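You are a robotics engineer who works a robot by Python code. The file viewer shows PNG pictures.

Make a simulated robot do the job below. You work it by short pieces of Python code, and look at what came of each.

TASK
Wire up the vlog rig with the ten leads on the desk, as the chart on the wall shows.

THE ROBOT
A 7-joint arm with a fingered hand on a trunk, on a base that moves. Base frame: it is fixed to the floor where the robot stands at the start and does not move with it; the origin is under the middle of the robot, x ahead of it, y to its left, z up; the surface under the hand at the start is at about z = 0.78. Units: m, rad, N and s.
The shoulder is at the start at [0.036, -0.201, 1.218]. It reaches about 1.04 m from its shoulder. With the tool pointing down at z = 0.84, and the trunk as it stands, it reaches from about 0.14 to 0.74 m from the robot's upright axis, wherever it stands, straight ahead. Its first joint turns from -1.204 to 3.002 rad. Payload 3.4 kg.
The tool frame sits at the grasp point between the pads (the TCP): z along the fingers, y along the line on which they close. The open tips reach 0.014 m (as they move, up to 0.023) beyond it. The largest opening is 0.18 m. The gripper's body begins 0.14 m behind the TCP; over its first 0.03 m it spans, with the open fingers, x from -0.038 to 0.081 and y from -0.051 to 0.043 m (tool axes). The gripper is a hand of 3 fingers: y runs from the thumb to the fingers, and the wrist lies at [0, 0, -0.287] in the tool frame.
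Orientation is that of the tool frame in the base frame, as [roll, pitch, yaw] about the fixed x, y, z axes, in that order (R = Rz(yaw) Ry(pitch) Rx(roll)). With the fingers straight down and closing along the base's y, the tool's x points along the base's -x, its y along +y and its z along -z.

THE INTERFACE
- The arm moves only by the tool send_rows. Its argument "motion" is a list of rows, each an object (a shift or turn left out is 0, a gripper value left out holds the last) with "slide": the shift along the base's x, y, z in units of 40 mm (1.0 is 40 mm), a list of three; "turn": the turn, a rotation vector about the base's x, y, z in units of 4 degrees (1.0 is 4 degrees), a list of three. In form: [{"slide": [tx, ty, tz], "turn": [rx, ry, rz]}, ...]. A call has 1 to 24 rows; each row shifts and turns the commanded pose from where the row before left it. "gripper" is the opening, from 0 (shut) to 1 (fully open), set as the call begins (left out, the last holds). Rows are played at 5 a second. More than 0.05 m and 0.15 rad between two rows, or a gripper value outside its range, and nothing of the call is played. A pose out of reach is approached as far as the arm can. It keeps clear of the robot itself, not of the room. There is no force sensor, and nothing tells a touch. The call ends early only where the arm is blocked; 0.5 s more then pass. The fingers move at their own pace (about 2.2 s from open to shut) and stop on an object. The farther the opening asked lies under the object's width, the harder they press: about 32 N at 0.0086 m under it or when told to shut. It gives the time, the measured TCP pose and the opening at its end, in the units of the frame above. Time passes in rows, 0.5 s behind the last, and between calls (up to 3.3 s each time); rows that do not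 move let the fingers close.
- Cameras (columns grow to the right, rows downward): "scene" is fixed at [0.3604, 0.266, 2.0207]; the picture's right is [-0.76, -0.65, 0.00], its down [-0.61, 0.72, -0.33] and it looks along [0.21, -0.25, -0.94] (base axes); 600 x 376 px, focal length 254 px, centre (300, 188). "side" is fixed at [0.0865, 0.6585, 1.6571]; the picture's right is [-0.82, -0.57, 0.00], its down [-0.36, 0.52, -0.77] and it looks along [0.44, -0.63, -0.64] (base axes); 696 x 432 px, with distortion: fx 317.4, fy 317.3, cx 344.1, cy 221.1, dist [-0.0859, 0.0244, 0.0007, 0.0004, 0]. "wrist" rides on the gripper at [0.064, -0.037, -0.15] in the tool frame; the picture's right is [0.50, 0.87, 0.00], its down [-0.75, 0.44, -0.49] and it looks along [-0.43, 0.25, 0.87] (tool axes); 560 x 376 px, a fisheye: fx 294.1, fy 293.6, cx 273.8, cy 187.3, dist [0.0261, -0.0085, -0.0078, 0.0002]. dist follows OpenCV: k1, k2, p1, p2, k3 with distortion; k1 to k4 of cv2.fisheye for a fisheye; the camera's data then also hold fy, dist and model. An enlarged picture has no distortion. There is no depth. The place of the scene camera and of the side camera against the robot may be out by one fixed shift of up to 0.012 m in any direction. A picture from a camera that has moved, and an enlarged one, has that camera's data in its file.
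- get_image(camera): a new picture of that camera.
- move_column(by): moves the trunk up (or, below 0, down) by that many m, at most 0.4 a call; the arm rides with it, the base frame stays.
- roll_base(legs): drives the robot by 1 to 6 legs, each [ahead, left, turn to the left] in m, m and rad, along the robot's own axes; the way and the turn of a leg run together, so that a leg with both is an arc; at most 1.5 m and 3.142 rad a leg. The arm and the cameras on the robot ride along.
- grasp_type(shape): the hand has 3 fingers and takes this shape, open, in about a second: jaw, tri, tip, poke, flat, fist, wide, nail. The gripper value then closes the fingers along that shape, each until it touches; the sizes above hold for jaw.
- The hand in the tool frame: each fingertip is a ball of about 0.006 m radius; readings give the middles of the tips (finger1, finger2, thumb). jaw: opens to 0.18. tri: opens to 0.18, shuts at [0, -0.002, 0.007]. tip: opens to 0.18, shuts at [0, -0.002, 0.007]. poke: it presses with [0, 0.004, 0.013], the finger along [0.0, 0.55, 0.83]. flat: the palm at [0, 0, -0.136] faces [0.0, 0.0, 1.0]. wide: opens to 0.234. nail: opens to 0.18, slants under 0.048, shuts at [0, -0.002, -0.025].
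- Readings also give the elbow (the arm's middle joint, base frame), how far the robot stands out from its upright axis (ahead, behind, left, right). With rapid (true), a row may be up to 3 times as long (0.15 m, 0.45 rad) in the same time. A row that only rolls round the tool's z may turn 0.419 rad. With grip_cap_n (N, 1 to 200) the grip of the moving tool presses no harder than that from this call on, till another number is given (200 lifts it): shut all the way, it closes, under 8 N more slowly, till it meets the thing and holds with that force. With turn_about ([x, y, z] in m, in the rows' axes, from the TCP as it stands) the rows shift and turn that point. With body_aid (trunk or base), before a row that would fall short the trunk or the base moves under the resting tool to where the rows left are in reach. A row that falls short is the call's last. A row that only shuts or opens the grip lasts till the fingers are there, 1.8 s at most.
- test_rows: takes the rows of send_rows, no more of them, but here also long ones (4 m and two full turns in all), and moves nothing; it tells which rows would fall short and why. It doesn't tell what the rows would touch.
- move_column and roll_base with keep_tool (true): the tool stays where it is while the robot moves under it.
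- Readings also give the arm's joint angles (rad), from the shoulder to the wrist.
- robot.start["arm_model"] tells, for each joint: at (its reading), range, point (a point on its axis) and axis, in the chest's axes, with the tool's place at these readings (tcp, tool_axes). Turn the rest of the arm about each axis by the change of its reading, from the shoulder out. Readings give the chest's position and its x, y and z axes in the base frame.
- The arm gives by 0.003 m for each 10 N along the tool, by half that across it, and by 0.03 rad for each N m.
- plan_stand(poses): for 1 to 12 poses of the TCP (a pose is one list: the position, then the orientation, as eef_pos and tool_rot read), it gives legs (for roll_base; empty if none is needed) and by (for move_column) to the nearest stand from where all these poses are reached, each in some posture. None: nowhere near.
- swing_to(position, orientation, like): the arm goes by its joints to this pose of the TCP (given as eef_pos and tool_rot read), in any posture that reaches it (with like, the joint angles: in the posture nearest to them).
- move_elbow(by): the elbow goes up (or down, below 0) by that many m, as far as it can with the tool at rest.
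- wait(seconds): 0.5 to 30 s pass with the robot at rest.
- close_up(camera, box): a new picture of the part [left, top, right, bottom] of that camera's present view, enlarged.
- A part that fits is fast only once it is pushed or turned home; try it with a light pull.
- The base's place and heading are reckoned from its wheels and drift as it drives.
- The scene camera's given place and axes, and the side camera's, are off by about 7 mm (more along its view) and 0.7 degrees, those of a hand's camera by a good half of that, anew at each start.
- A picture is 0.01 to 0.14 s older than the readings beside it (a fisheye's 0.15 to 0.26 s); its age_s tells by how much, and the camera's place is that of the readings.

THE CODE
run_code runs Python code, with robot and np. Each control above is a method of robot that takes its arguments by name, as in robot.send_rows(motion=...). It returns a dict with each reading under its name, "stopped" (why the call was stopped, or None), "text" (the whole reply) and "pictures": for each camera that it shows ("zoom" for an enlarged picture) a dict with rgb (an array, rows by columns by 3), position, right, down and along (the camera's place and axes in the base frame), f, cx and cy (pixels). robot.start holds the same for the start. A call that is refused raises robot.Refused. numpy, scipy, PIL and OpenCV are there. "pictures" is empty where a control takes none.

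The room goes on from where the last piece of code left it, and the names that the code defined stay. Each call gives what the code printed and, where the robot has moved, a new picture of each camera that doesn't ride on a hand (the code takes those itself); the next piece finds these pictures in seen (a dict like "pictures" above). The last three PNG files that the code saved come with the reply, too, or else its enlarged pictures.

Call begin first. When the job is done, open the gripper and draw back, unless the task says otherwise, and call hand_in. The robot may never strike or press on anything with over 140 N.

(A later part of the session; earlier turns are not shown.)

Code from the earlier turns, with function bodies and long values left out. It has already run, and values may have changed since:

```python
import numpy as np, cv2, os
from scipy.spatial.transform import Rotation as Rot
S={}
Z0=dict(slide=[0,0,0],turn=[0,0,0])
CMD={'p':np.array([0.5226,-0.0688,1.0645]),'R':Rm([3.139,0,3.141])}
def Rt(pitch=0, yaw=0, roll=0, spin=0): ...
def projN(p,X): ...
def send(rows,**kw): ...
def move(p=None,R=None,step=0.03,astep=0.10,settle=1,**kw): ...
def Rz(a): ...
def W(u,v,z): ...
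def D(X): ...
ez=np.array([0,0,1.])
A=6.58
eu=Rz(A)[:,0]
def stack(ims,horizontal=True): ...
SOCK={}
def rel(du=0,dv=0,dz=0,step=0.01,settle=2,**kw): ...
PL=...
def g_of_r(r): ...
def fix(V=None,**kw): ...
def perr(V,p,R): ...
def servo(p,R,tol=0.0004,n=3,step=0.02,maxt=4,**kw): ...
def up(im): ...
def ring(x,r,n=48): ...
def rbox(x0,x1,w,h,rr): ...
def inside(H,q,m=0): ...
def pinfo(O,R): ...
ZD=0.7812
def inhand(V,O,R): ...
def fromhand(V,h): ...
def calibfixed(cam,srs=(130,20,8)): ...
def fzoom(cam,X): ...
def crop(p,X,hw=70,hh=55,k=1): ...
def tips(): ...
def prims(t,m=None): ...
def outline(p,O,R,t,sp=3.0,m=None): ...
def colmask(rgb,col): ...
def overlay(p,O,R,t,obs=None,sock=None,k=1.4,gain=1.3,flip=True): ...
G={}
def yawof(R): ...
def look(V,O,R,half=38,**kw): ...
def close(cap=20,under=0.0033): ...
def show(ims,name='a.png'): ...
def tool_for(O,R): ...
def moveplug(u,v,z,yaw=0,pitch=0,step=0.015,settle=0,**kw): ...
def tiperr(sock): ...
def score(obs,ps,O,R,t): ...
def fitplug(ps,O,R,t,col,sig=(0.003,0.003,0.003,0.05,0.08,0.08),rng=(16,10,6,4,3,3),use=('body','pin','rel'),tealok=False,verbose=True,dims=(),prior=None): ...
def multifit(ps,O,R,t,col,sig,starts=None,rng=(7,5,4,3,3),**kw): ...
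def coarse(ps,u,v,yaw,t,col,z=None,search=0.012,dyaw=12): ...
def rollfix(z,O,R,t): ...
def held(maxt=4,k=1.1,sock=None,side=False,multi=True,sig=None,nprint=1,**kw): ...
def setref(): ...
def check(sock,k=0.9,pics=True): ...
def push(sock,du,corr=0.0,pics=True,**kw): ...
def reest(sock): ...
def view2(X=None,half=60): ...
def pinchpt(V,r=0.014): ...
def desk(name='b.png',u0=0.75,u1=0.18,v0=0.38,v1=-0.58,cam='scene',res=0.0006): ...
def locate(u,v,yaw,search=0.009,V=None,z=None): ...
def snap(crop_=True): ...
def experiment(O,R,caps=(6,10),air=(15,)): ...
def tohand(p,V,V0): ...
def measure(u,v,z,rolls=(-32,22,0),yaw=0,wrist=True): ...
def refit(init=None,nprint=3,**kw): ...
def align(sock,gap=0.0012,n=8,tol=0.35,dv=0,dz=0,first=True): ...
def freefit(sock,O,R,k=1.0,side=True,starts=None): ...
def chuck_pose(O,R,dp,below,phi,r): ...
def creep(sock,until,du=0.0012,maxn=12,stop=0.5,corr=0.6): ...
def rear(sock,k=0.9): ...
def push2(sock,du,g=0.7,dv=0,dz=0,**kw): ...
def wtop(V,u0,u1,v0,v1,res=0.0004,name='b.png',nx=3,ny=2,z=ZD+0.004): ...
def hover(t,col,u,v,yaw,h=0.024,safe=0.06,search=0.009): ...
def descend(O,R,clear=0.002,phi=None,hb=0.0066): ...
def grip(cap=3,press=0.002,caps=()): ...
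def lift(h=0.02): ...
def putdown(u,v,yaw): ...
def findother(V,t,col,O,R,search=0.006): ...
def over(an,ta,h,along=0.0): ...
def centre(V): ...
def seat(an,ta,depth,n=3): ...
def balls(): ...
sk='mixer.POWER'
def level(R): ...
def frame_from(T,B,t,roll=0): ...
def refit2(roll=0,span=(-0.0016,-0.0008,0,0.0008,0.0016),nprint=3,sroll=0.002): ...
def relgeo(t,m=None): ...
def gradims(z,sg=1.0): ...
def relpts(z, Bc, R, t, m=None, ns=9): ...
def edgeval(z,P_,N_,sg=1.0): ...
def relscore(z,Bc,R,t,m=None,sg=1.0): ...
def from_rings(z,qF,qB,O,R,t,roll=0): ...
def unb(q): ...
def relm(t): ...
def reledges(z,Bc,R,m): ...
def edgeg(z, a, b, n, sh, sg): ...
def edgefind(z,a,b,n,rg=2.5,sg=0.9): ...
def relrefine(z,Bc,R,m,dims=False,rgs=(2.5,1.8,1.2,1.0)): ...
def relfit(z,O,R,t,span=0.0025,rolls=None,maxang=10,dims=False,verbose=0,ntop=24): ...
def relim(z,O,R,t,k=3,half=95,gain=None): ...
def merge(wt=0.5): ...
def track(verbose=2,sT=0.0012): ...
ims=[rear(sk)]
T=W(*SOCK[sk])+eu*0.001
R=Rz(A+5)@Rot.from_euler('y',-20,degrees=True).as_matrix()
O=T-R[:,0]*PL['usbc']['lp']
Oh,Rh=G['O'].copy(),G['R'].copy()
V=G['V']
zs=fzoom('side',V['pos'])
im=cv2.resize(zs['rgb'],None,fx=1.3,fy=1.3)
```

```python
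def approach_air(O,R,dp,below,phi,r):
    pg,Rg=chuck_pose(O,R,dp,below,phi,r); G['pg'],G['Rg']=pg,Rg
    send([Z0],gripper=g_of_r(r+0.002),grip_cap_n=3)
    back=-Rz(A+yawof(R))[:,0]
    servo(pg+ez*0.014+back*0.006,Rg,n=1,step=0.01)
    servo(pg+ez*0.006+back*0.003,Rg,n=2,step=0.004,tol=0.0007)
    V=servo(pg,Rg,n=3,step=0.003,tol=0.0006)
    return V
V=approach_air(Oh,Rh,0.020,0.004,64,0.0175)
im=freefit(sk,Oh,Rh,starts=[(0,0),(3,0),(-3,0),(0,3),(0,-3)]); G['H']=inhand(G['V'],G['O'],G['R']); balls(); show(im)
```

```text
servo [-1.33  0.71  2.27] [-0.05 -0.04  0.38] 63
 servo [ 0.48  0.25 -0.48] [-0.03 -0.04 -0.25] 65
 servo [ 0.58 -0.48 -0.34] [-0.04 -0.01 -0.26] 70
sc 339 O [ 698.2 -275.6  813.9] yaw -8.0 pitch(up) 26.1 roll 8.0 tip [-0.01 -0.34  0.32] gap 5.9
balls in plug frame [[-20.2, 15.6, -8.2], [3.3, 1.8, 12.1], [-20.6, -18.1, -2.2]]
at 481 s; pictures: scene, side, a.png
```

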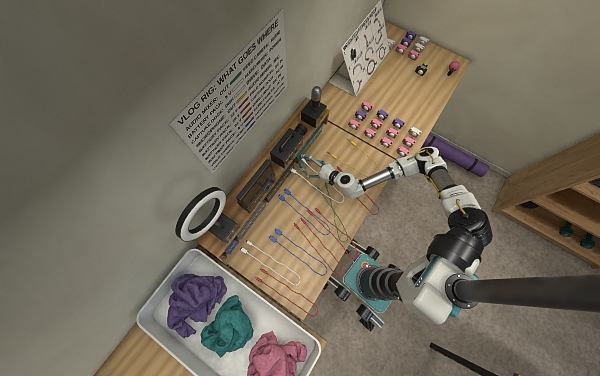

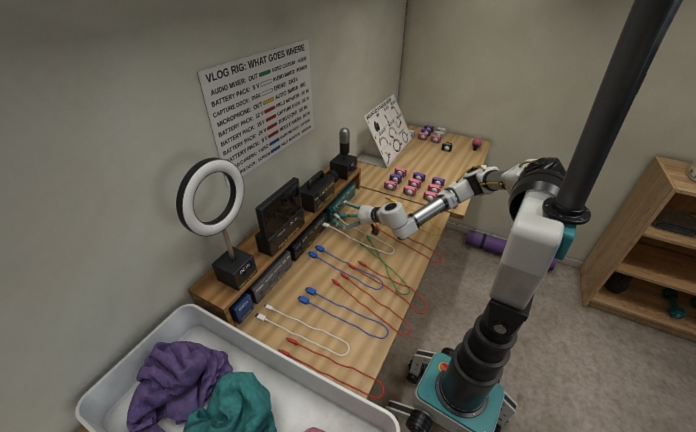

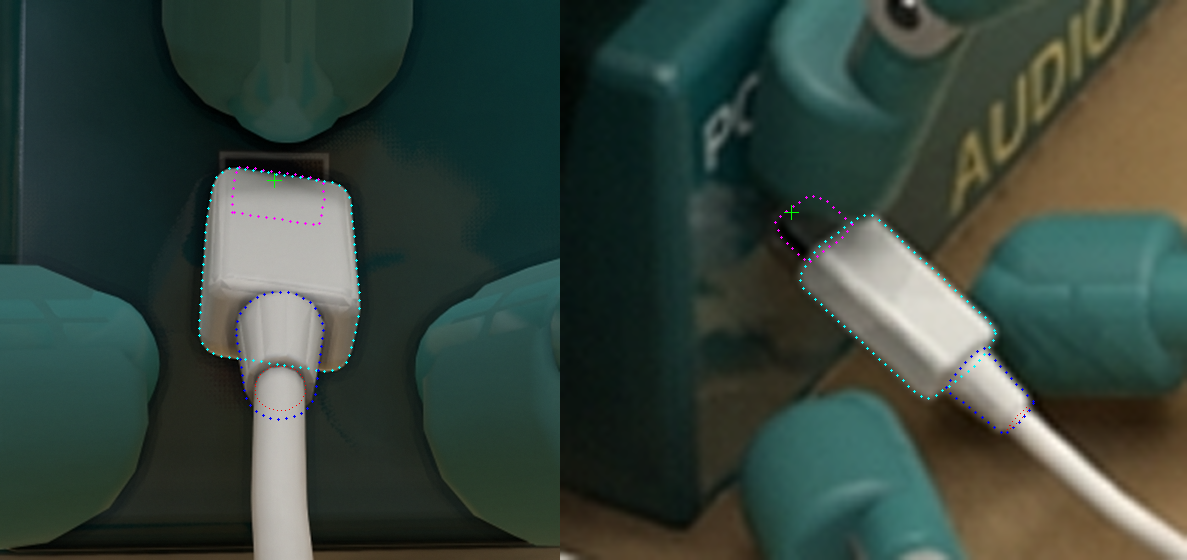

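```python
send([Z0],gripper=0.0,grip_cap_n=2.5); send([Z0]*3); a=snap()
im=freefit(sk,G['O'],G['R'],starts=[(0,0),(-5,0),(-10,0),(-15,0),(0,3),(0,-3),(-5,3),(-5,-3)]); G['H']=inhand(G['V'],G['O'],G['R']); balls(); show([a,im])
```

```text
482.9 sides [13.8 12.7] top 11.5 z [6.8 6.8 7.2] 0.0118
sc 202 O [ 698.8 -275.8  813.7] yaw -8.4 pitch(up) 26.4 roll 4.8 tip [ 0.56 -0.51  0.12] gap 5.3
balls in plug frame [[-18.8, 11.4, -3.9], [-3.9, 0.5, 8.7], [-17.8, -11.2, -1.4]]
at 483 s; pictures: scene, side, a.png
```

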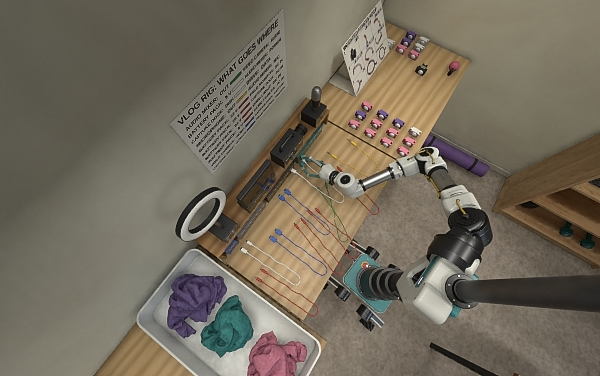

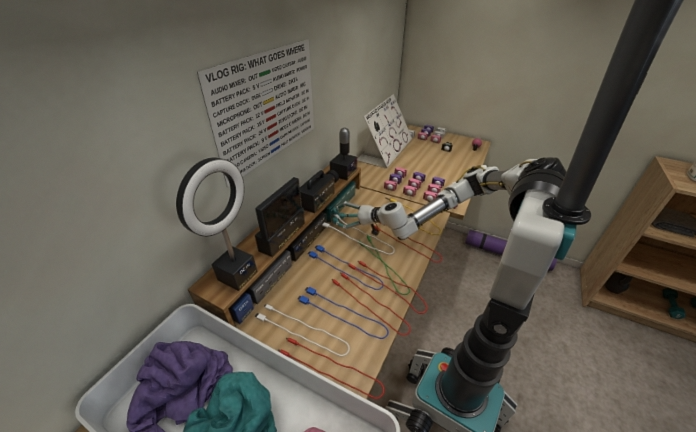

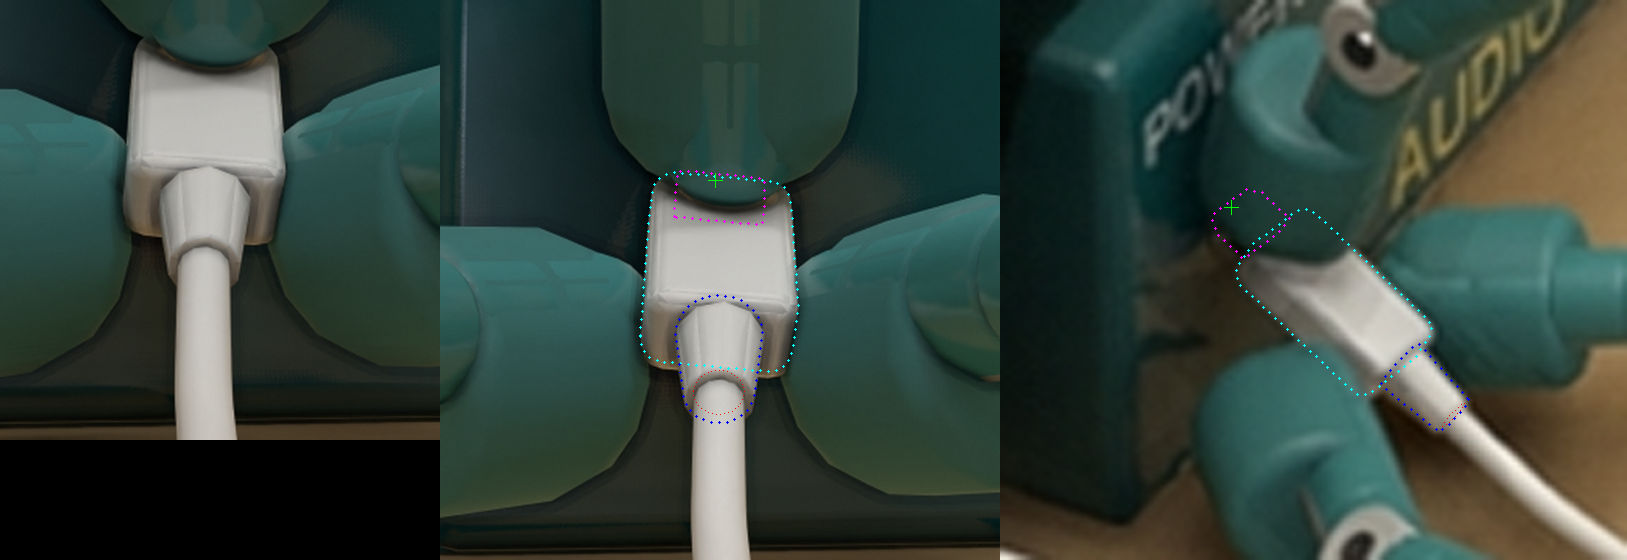

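```python
def pinch_tool():
    ft=np.array(S['fingertips']); return (ft[0]+ft[2])/2
def arc_to(pitch,yaw,phi,tipd,Pl,step=0.002,settle=2):
    # Pl: pinch point in plug frame relative to the tip
    R=Rz(A+yaw)@Rot.from_euler('y',-pitch,degrees=True).as_matrix(); T=W(*SOCK[sk])+eu*tipd; Rw=Rt(phi,A+yaw,0,30)
    move(T+R@Pl-Rw@pinch_tool(),Rw,step=step,astep=0.03,settle=settle); return T-R[:,0]*PL[G['t']]['lp'],R
Pl=G['H'][1].T@(pinch_tool()-G['H'][0])-np.array([PL['usbc']['lp'],0,0]); Pl[1]=0; print(Pl*1000)
ims=[]
for pit,yw in ((18,-5),(9,-2)):
    O,R=arc_to(pit,yw,64,0.0008,Pl)
    im=freefit(sk,O,R,k=0.8,starts=[(0,0),(-4,0),(4,0),(8,0),(0,3),(0,-3)]); G['H']=inhand(G['V'],G['O'],G['R']); balls(); ims.append(im)
show(np.vstack(ims))
```

```text
[-24.9443   0.      -2.6496]
sc 224 O [ 697.6 -275.5  814.2] yaw -5.4 pitch(up) 23.3 roll 3.8 tip [-0.47  0.04  0.27] gap 6.5
balls in plug frame [[-18.2, 11.7, -3.3], [-3.8, 0.6, 9.8], [-17.0, -11.0, -1.4]]
sc 206 O [ 697.  -275.4  815.7] yaw 0.0 pitch(up) 9.6 roll 2.1 tip [-0.62  0.77  0.31] gap 7.2
balls in plug frame [[-17.9, 11.5, -3.3], [-9.5, 0.7, 9.3], [-17.8, -11.2, -1.7]]
at 486 s; pictures: scene, side, a.png
```

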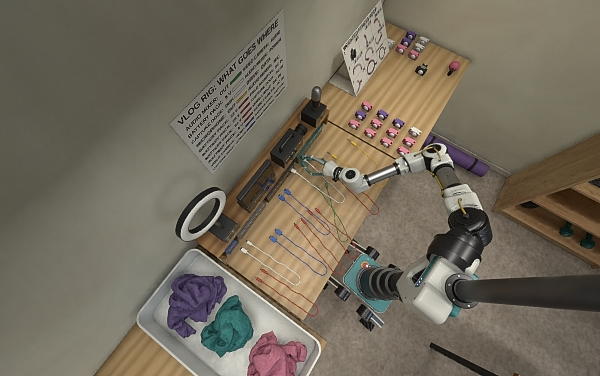

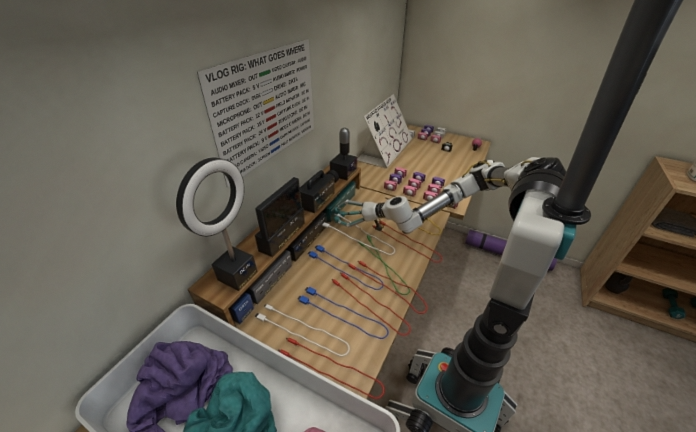

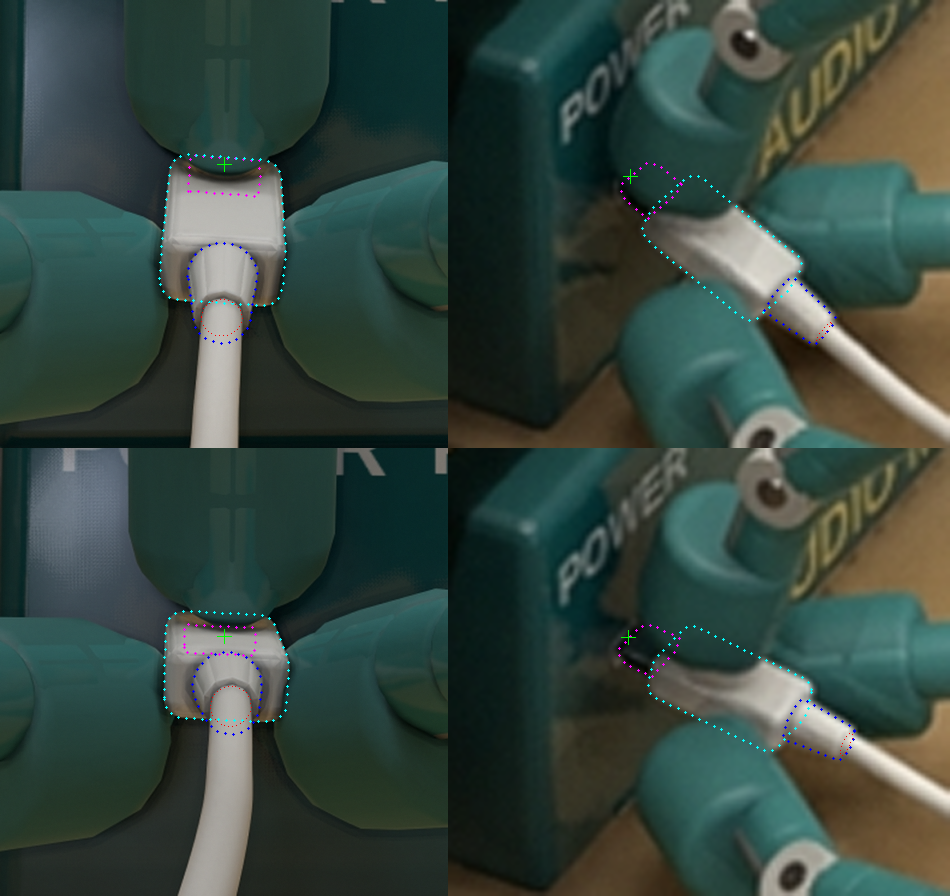

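```python
ims=[]
for pit,yw,td in ((4,0,0.0012),(0,0,0.0012)):
    O,R=arc_to(pit,yw,64,td,Pl)
    im=freefit(sk,O,R,k=1.0,starts=[(0,0),(-4,0),(4,0),(-8,0),(0,3),(0,-3)]); G['H']=inhand(G['V'],G['O'],G['R']); balls(); ims.append(im)
show(np.vstack(ims))
```

```text
sc 181 O [ 697.  -275.5  816.3] yaw 1.2 pitch(up) 4.1 roll 3.4 tip [-0.46  0.76  0.25] gap 7.1
balls in plug frame [[-17.3, 11.4, -3.7], [-10.5, 0.5, 9.0], [-17.1, -11.3, -1.6]]
sc 146 O [ 697.3 -275.9  816.9] yaw 2.4 pitch(up) -1.0 roll 2.2 tip [-0.16  0.53  0.25] gap 6.8
balls in plug frame [[-16.9, 11.5, -3.9], [-11.3, 0.3, 9.1], [-17.0, -11.2, -2.3]]
at 487 s; pictures: scene, side, a.png
```

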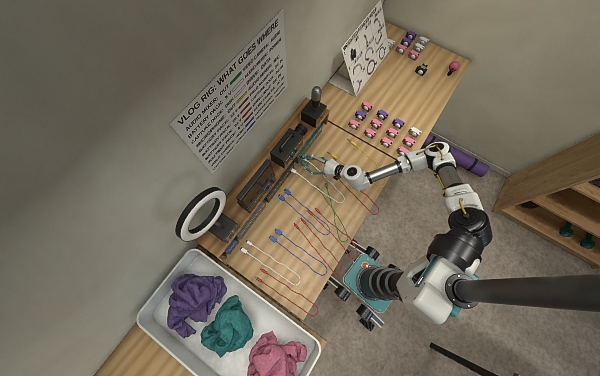

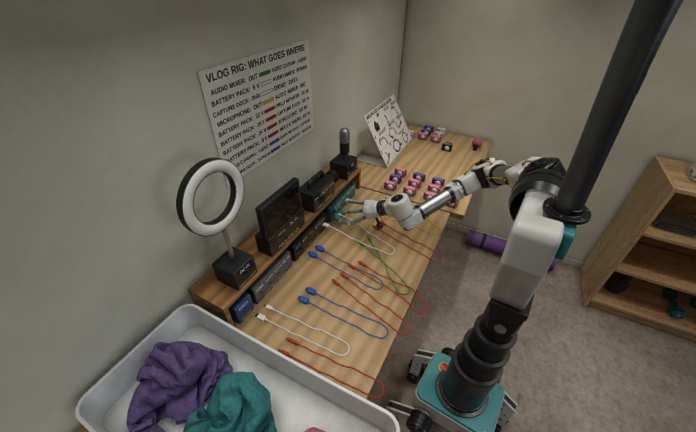

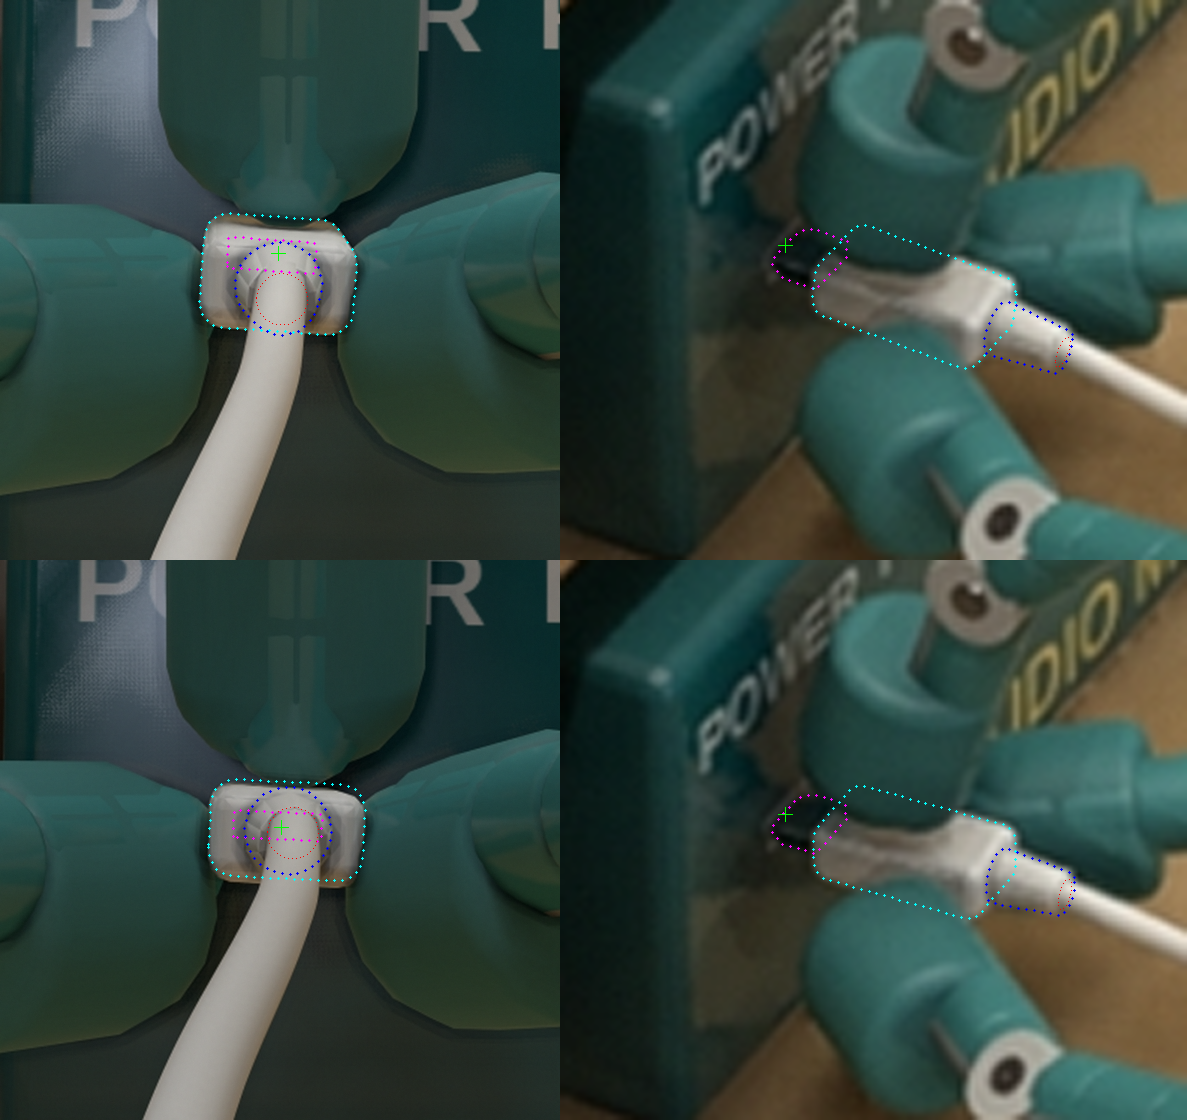

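```python
def rotabout(c,rv,**kw):
    Q=Rot.from_rotvec(rv).as_matrix(); return move(c+Q@(CMD['p']-c),Q@CMD['R'],**kw)
O,R=G['O'],G['R']; rotabout(O,-eu*np.radians(2.5),settle=2)
def ff(k=0.8,starts=[(0,0),(-3,0),(3,0),(0,2.5),(0,-2.5)]):
    V=fix(maxt=3); O,R=fromhand(V,G['H']); im=freefit(sk,O,R,k=k,starts=starts); G['H']=inhand(G['V'],G['O'],G['R']); balls()
    print('   rear',((D(G['O']-G['R'][:,0]*PL[G['t']]['L'])-SOCK[sk])*1000)[1:].round(2),'hand u %.2f'%(D(G['V']['tp'])[0]*1000)); return im
ims=[ff()]
send([Z0]*2,grip_cap_n=6); rel(du=0.0008,step=0.001); ims.append(ff())
show(np.vstack(ims))
```

```text
sc 150 O [ 697.5 -275.6  817.3] yaw 3.8 pitch(up) 1.0 roll 1.1 tip [-0.03  0.96  0.85] gap 6.7
balls in plug frame [[-16.4, 11.4, -3.6], [-10.6, 0.2, 9.3], [-16.9, -11.3, -1.8]]
   rear [-1.05  0.34] hand u 677.62
sc 155 O [ 697.6 -275.7  816.4] yaw 2.7 pitch(up) -0.6 roll 1.1 tip [ 0.11  0.78 -0.26] gap 6.5
balls in plug frame [[-15.7, 11.6, -1.9], [-13.8, 0.9, 9.3], [-16.5, -10.8, 0.0]]
   rear [-0.67  0.07] hand u 677.79
at 489 s; pictures: scene, side, a.png
```

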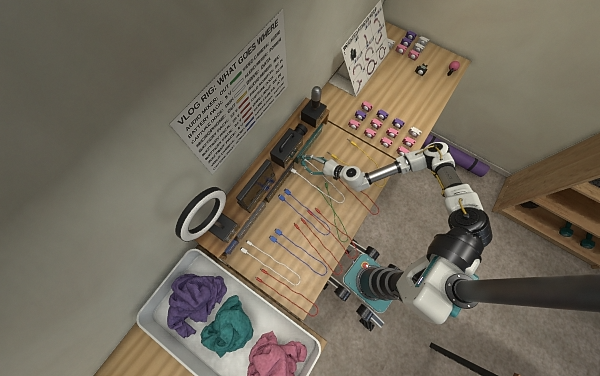

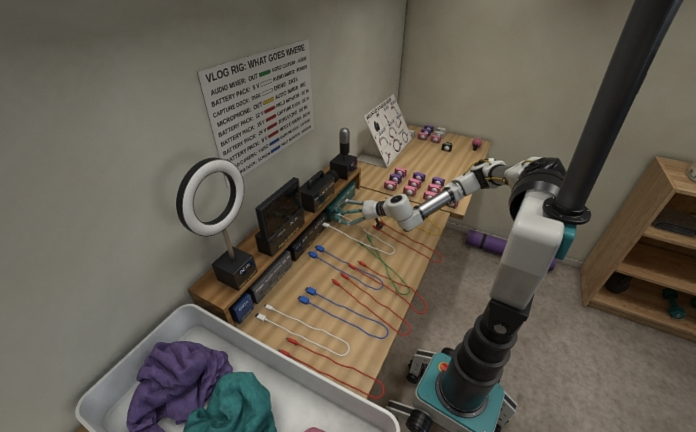

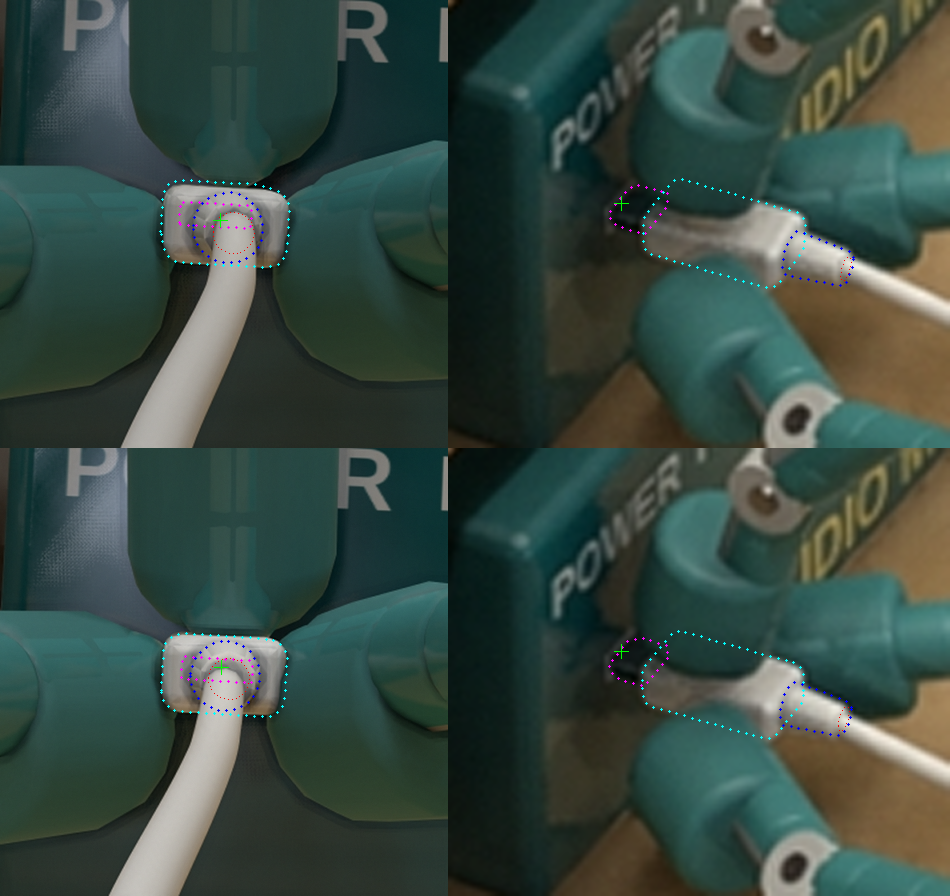

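```python
def sockview(sk,O=None,R=None,n=3,k=16,half=26,gam=0.55):
    X=W(*SOCK[sk]); ps=[crop(fzoom('side',X),X,half,half) for i in range(n)]; p=ps[0]; g=np.mean([q['rgb'] for q in ps],0)
    g=(np.clip(g/160,0,1)**gam*255).astype(np.uint8); im=cv2.resize(g,None,fx=k,fy=k,interpolation=cv2.INTER_CUBIC); im2=im.copy(); f=lambda X:np.round((projN(p,X)+0.5)*k-0.5).astype(np.int32)
    m=PL[G['t']]; an=np.linspace(0,2*np.pi,17)
    sec=np.array([[0,a*m['pw']/2,b*m['ph']/2] for a,b in ((1,1),(1,-1),(-1,-1),(-1,1))]) if m['kind']=='box' else np.stack([0*an,np.cos(an)*m['pw']/2,np.sin(an)*m['pw']/2],1)
    cv2.polylines(im2,[f(X+sec@Rz(A).T)],True,(0,255,0),1)
    if O is not None:
        cv2.polylines(im2,[f(O+R[:,0]*m['lp']+sec@R.T)],True,(255,0,255),1); cv2.polylines(im2,[f(O+sec@R.T)],True,(0,255,255),1)
    return stack([im,im2])
show(sockview(sk,G['O'],G['R']))
```

```text
at 489 s; pictures: a.png
```

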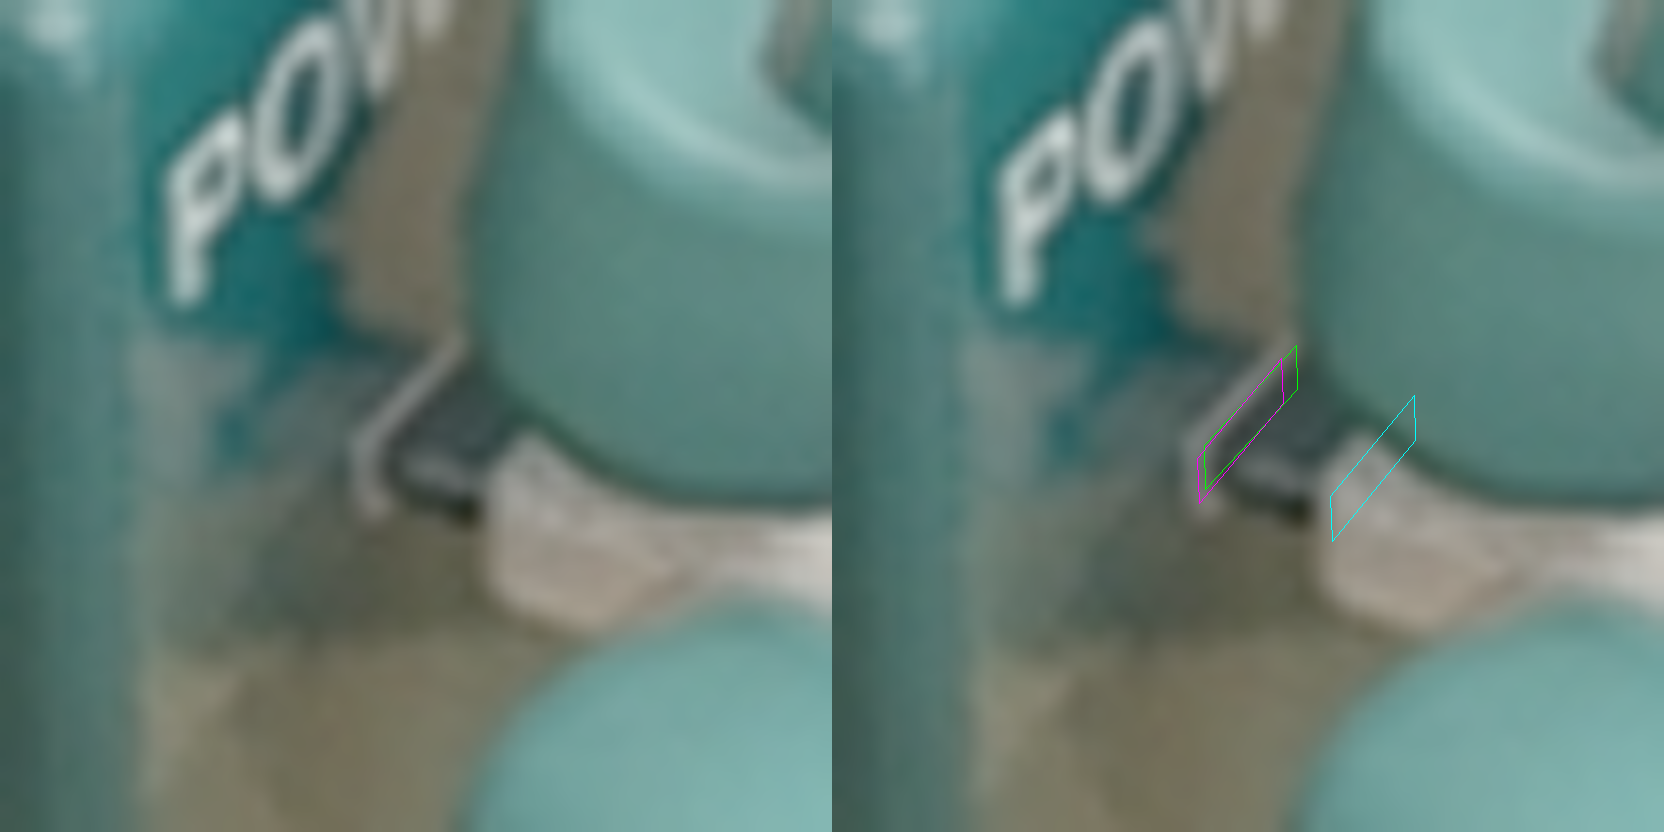

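```python
ims=[]
rel(dv=0.0005,step=0.001,settle=1); send([Z0]*3,grip_cap_n=15); ims.append(ff())
def rearerr(): return (D(G['O']-G['R'][:,0]*PL[G['t']]['L'])-SOCK[sk])
e=rearerr(); rel(du=0.0016,dv=-0.7*e[1],dz=-0.7*e[2],step=0.001); ims.append(ff())
show(np.vstack(ims))
```

```text
sc 165 O [ 697.7 -276.   816.1] yaw -0.3 pitch(up) -0.2 roll -1.0 tip [ 0.24  0.14 -0.49] gap 6.4
balls in plug frame [[-15.6, 11.5, -0.9], [-14.0, 0.5, 8.1], [-15.9, -9.8, 0.4]]
   rear [ 0.28 -0.37] hand u 678.62
sc 149 O [ 698.  -276.1  815.9] yaw -0.6 pitch(up) -0.2 roll -0.7 tip [ 0.5  -0.01 -0.67] gap 6.1
balls in plug frame [[-15.6, 11.4, -1.0], [-14.0, 0.5, 7.9], [-15.6, -8.1, 1.3]]
   rear [ 0.3  -0.56] hand u 678.92
at 492 s; pictures: scene, side, a.png
```

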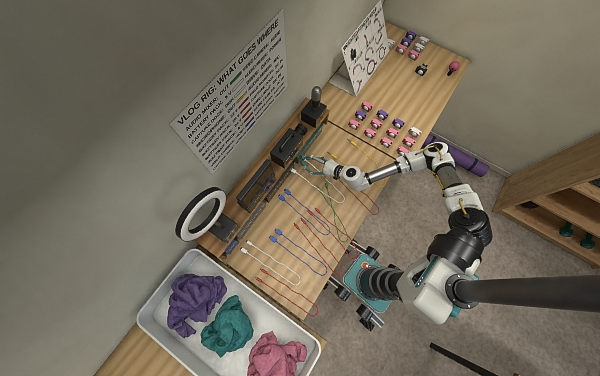

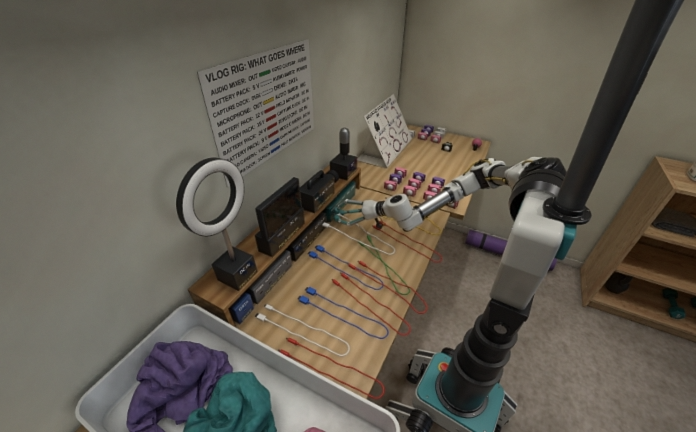

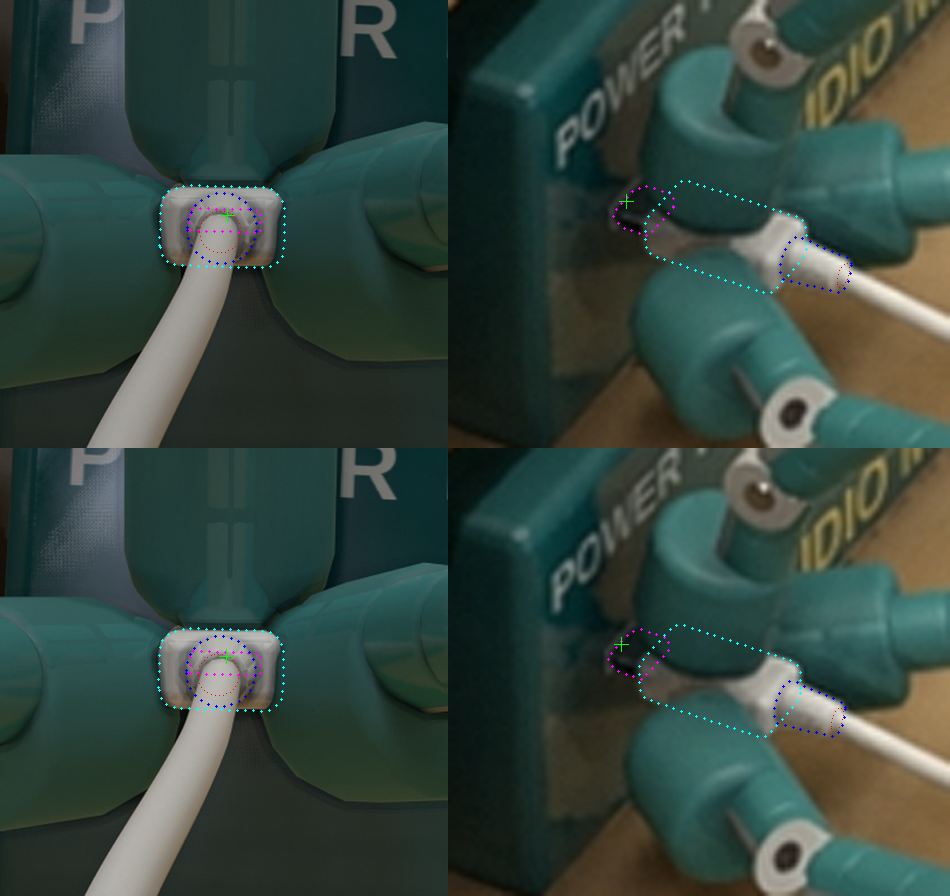

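```python
ims=[]
for i in range(2):
    e=rearerr(); rel(du=0.0016,dv=-0.7*e[1],dz=-0.7*e[2],step=0.001); ims.append(ff())
show(np.vstack(ims))
```

```text
sc 158 O [ 698.1 -276.1  815.9] yaw -0.5 pitch(up) -0.1 roll -0.8 tip [ 0.65 -0.07 -0.63] gap 6.0
balls in plug frame [[-15.1, 11.6, -0.9], [-13.4, 0.6, 7.9], [-14.8, -9.1, 1.0]]
   rear [ 0.18 -0.57] hand u 679.58
sc 127 O [ 698.1 -276.2  816.2] yaw 0.2 pitch(up) -0.4 roll -1.4 tip [ 0.65 -0.06 -0.38] gap 6.0
balls in plug frame [[-14.1, 11.7, -0.9], [-12.6, 0.7, 7.8], [-14.1, -8.9, 0.8]]
   rear [-0.17 -0.15] hand u 680.45
at 494 s; pictures: scene, side, a.png
```

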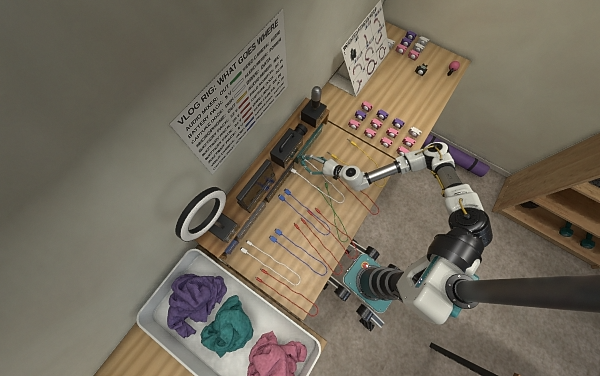

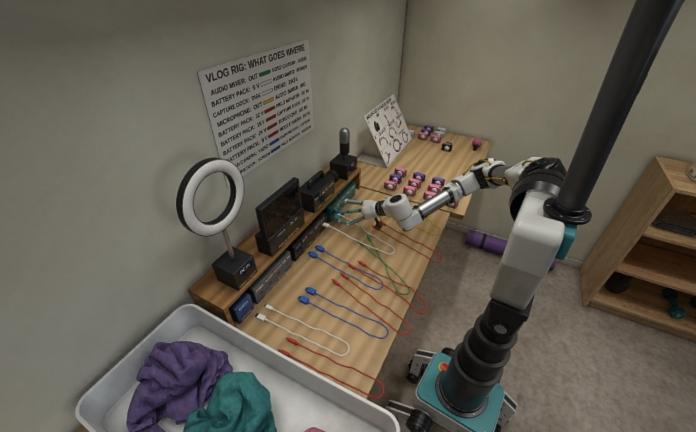

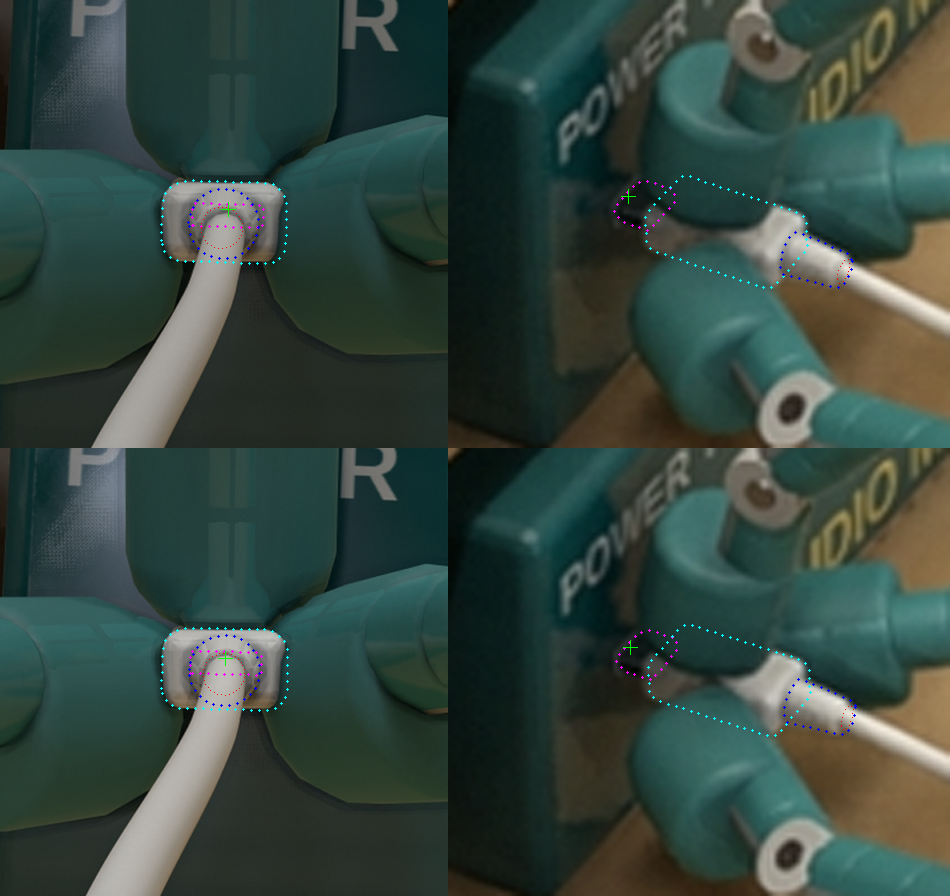

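```python
ims=[]
rel(du=-0.004,step=0.001); ims.append(ff())
rel(du=-0.0008,step=0.001); ims.append(ff())
show(np.vstack(ims)); show(sockview(sk,G['O'],G['R']),'b.png')
```

```text
sc 125 O [ 699.  -277.5  814.8] yaw -2.9 pitch(up) -4.8 roll 0.8 tip [ 1.43 -1.69 -2.28] gap 5.2
balls in plug frame [[-16.2, 12.1, -1.1], [-14.3, 1.2, 8.8], [-15.3, -8.4, 1.5]]
   rear [-0.15  0.26] hand u 679.80
sc 126 O [ 700.7 -279.8  812.3] yaw 5.9 pitch(up) 0.5 roll 10.9 tip [ 3.18 -3.04 -4.15] gap 3.4
balls in plug frame [[-17.4, 16.9, 0.3], [-15.0, 7.9, 11.0], [-18.1, -2.4, 5.5]]
   rear [-6.16 -4.4 ] hand u 679.34
at 498 s; pictures: scene, side, a.png, b.png
```

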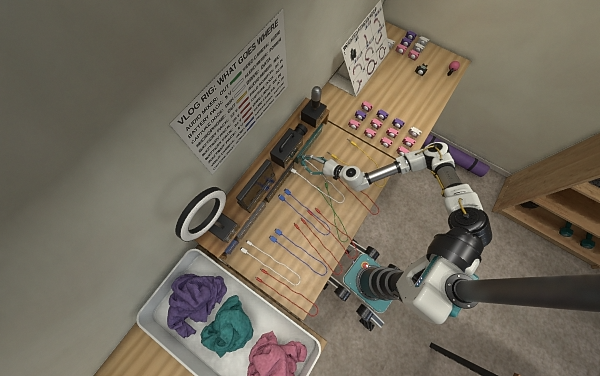

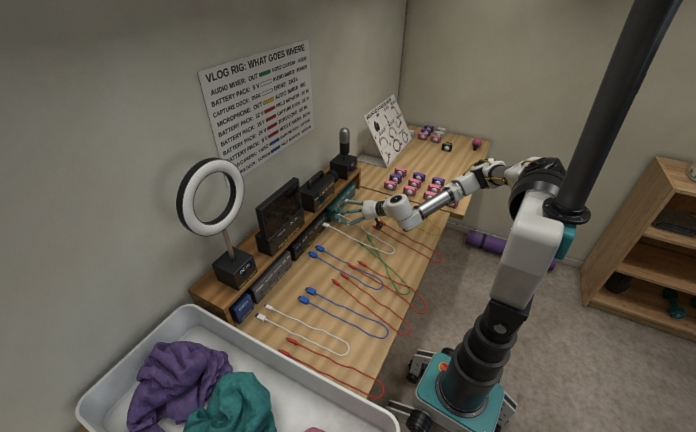

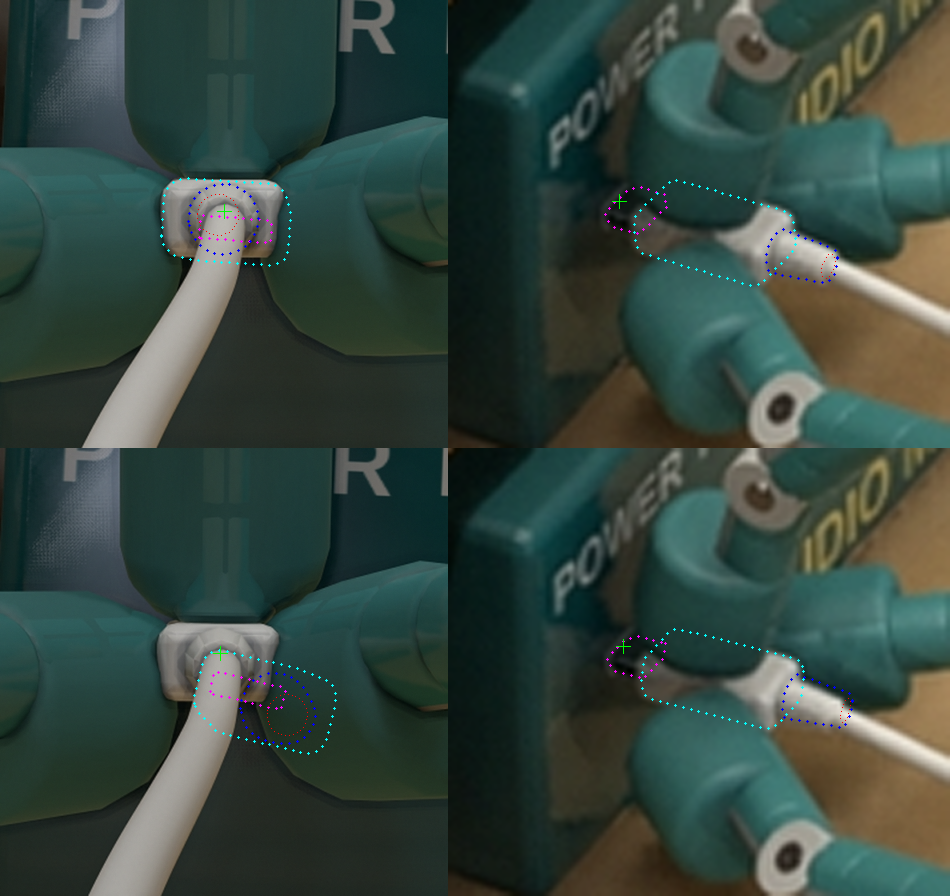

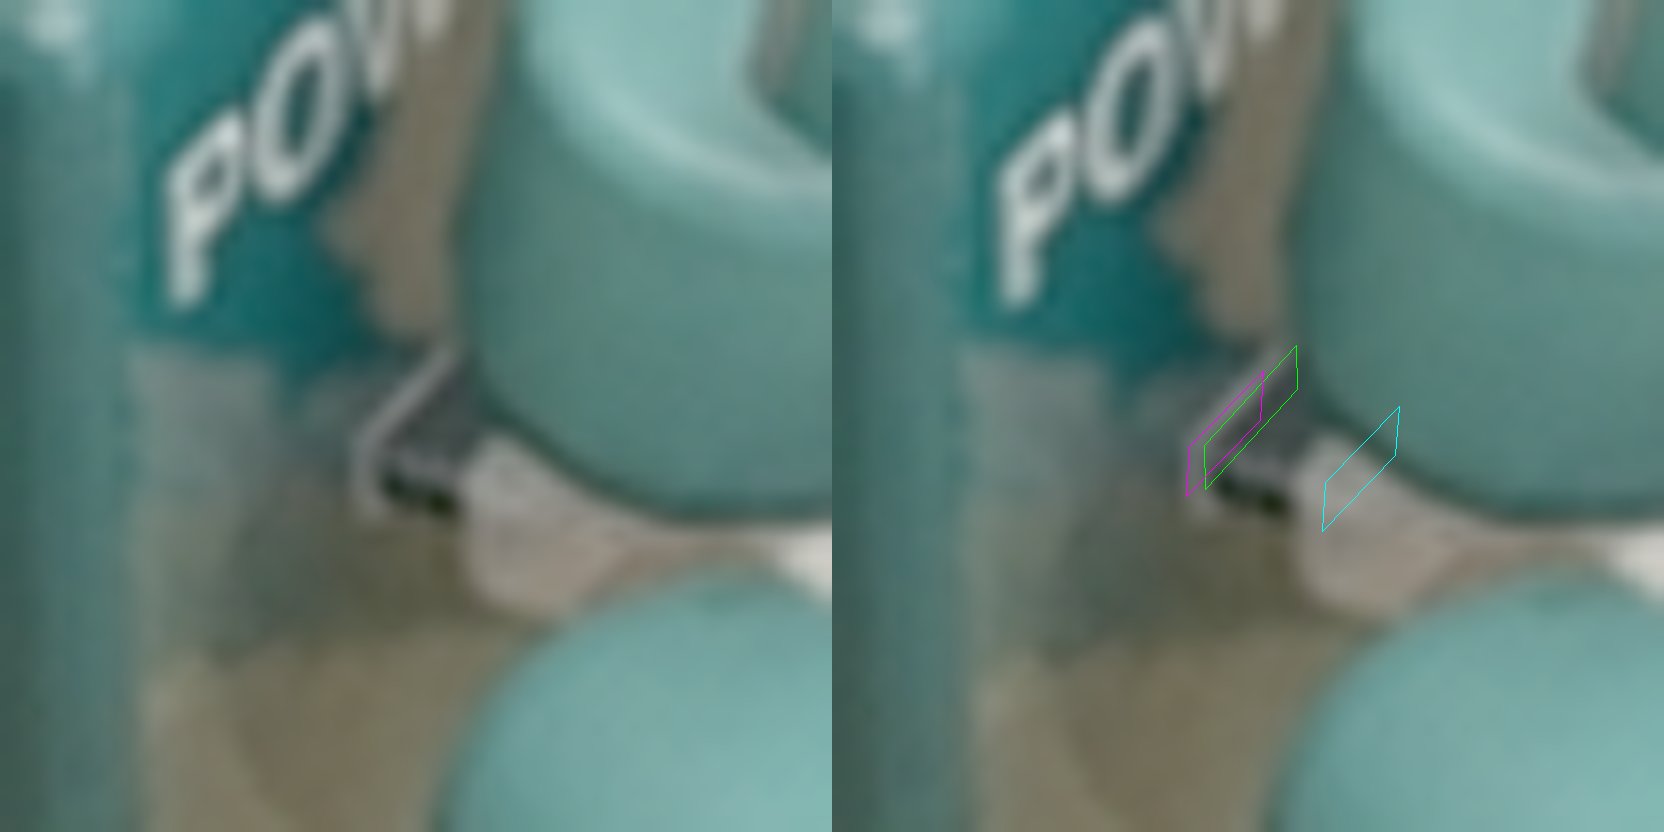

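```python
V=fix(maxt=4); G['V']=V; R=Rz(A); O=W(*SOCK[sk])-eu*0.0056; G['H']=inhand(V,O,R); setref(); G['roff']=np.zeros(3); check(sk,pics=True); ims=[rear(sk,k=0.8)]
def rebase():
    V=G['V']; O,R=fromhand(V,G['H']); G['H']=inhand(V,O+G['roff'],R); G['roff']=np.zeros(3); balls()
rebase()
send([Z0]*3,grip_cap_n=24); check(sk); ims.append(rear(sk,k=0.8)); rebase()
show(np.vstack(ims))
```

```text
497.7 tip [ 1.05 -0.    0.  ] gap 5.6 ypr 0.0 -0.0 -0.0 rear shift left 0.00 up 0.00 (1.00) [12.8  3.3  9.7] n 66
   GAP 5.4 rear off axis v -0.20 z -0.09  (moved in hand [ 0.22 -0.2  -0.09]) sc 57
balls in plug frame [[-17.1, 11.2, -0.8], [-13.7, 0.6, 8.1], [-15.8, -8.8, 0.7]]
499.0 tip [ 0.63 -0.23  0.43] gap 6.0 ypr 0.0 0.1 -0.0 rear shift left 0.50 up -0.02 (0.91) [12.2  2.6  8.4] n 64
   GAP 6.4 rear off axis v 0.19 z 0.43  (moved in hand [-0.37  0.43  0.04]) sc 49
balls in plug frame [[-16.4, 10.4, -0.4], [-14.8, 0.0, 8.1], [-15.2, -8.0, 1.2]]
at 499 s; pictures: scene, side, a.png
```

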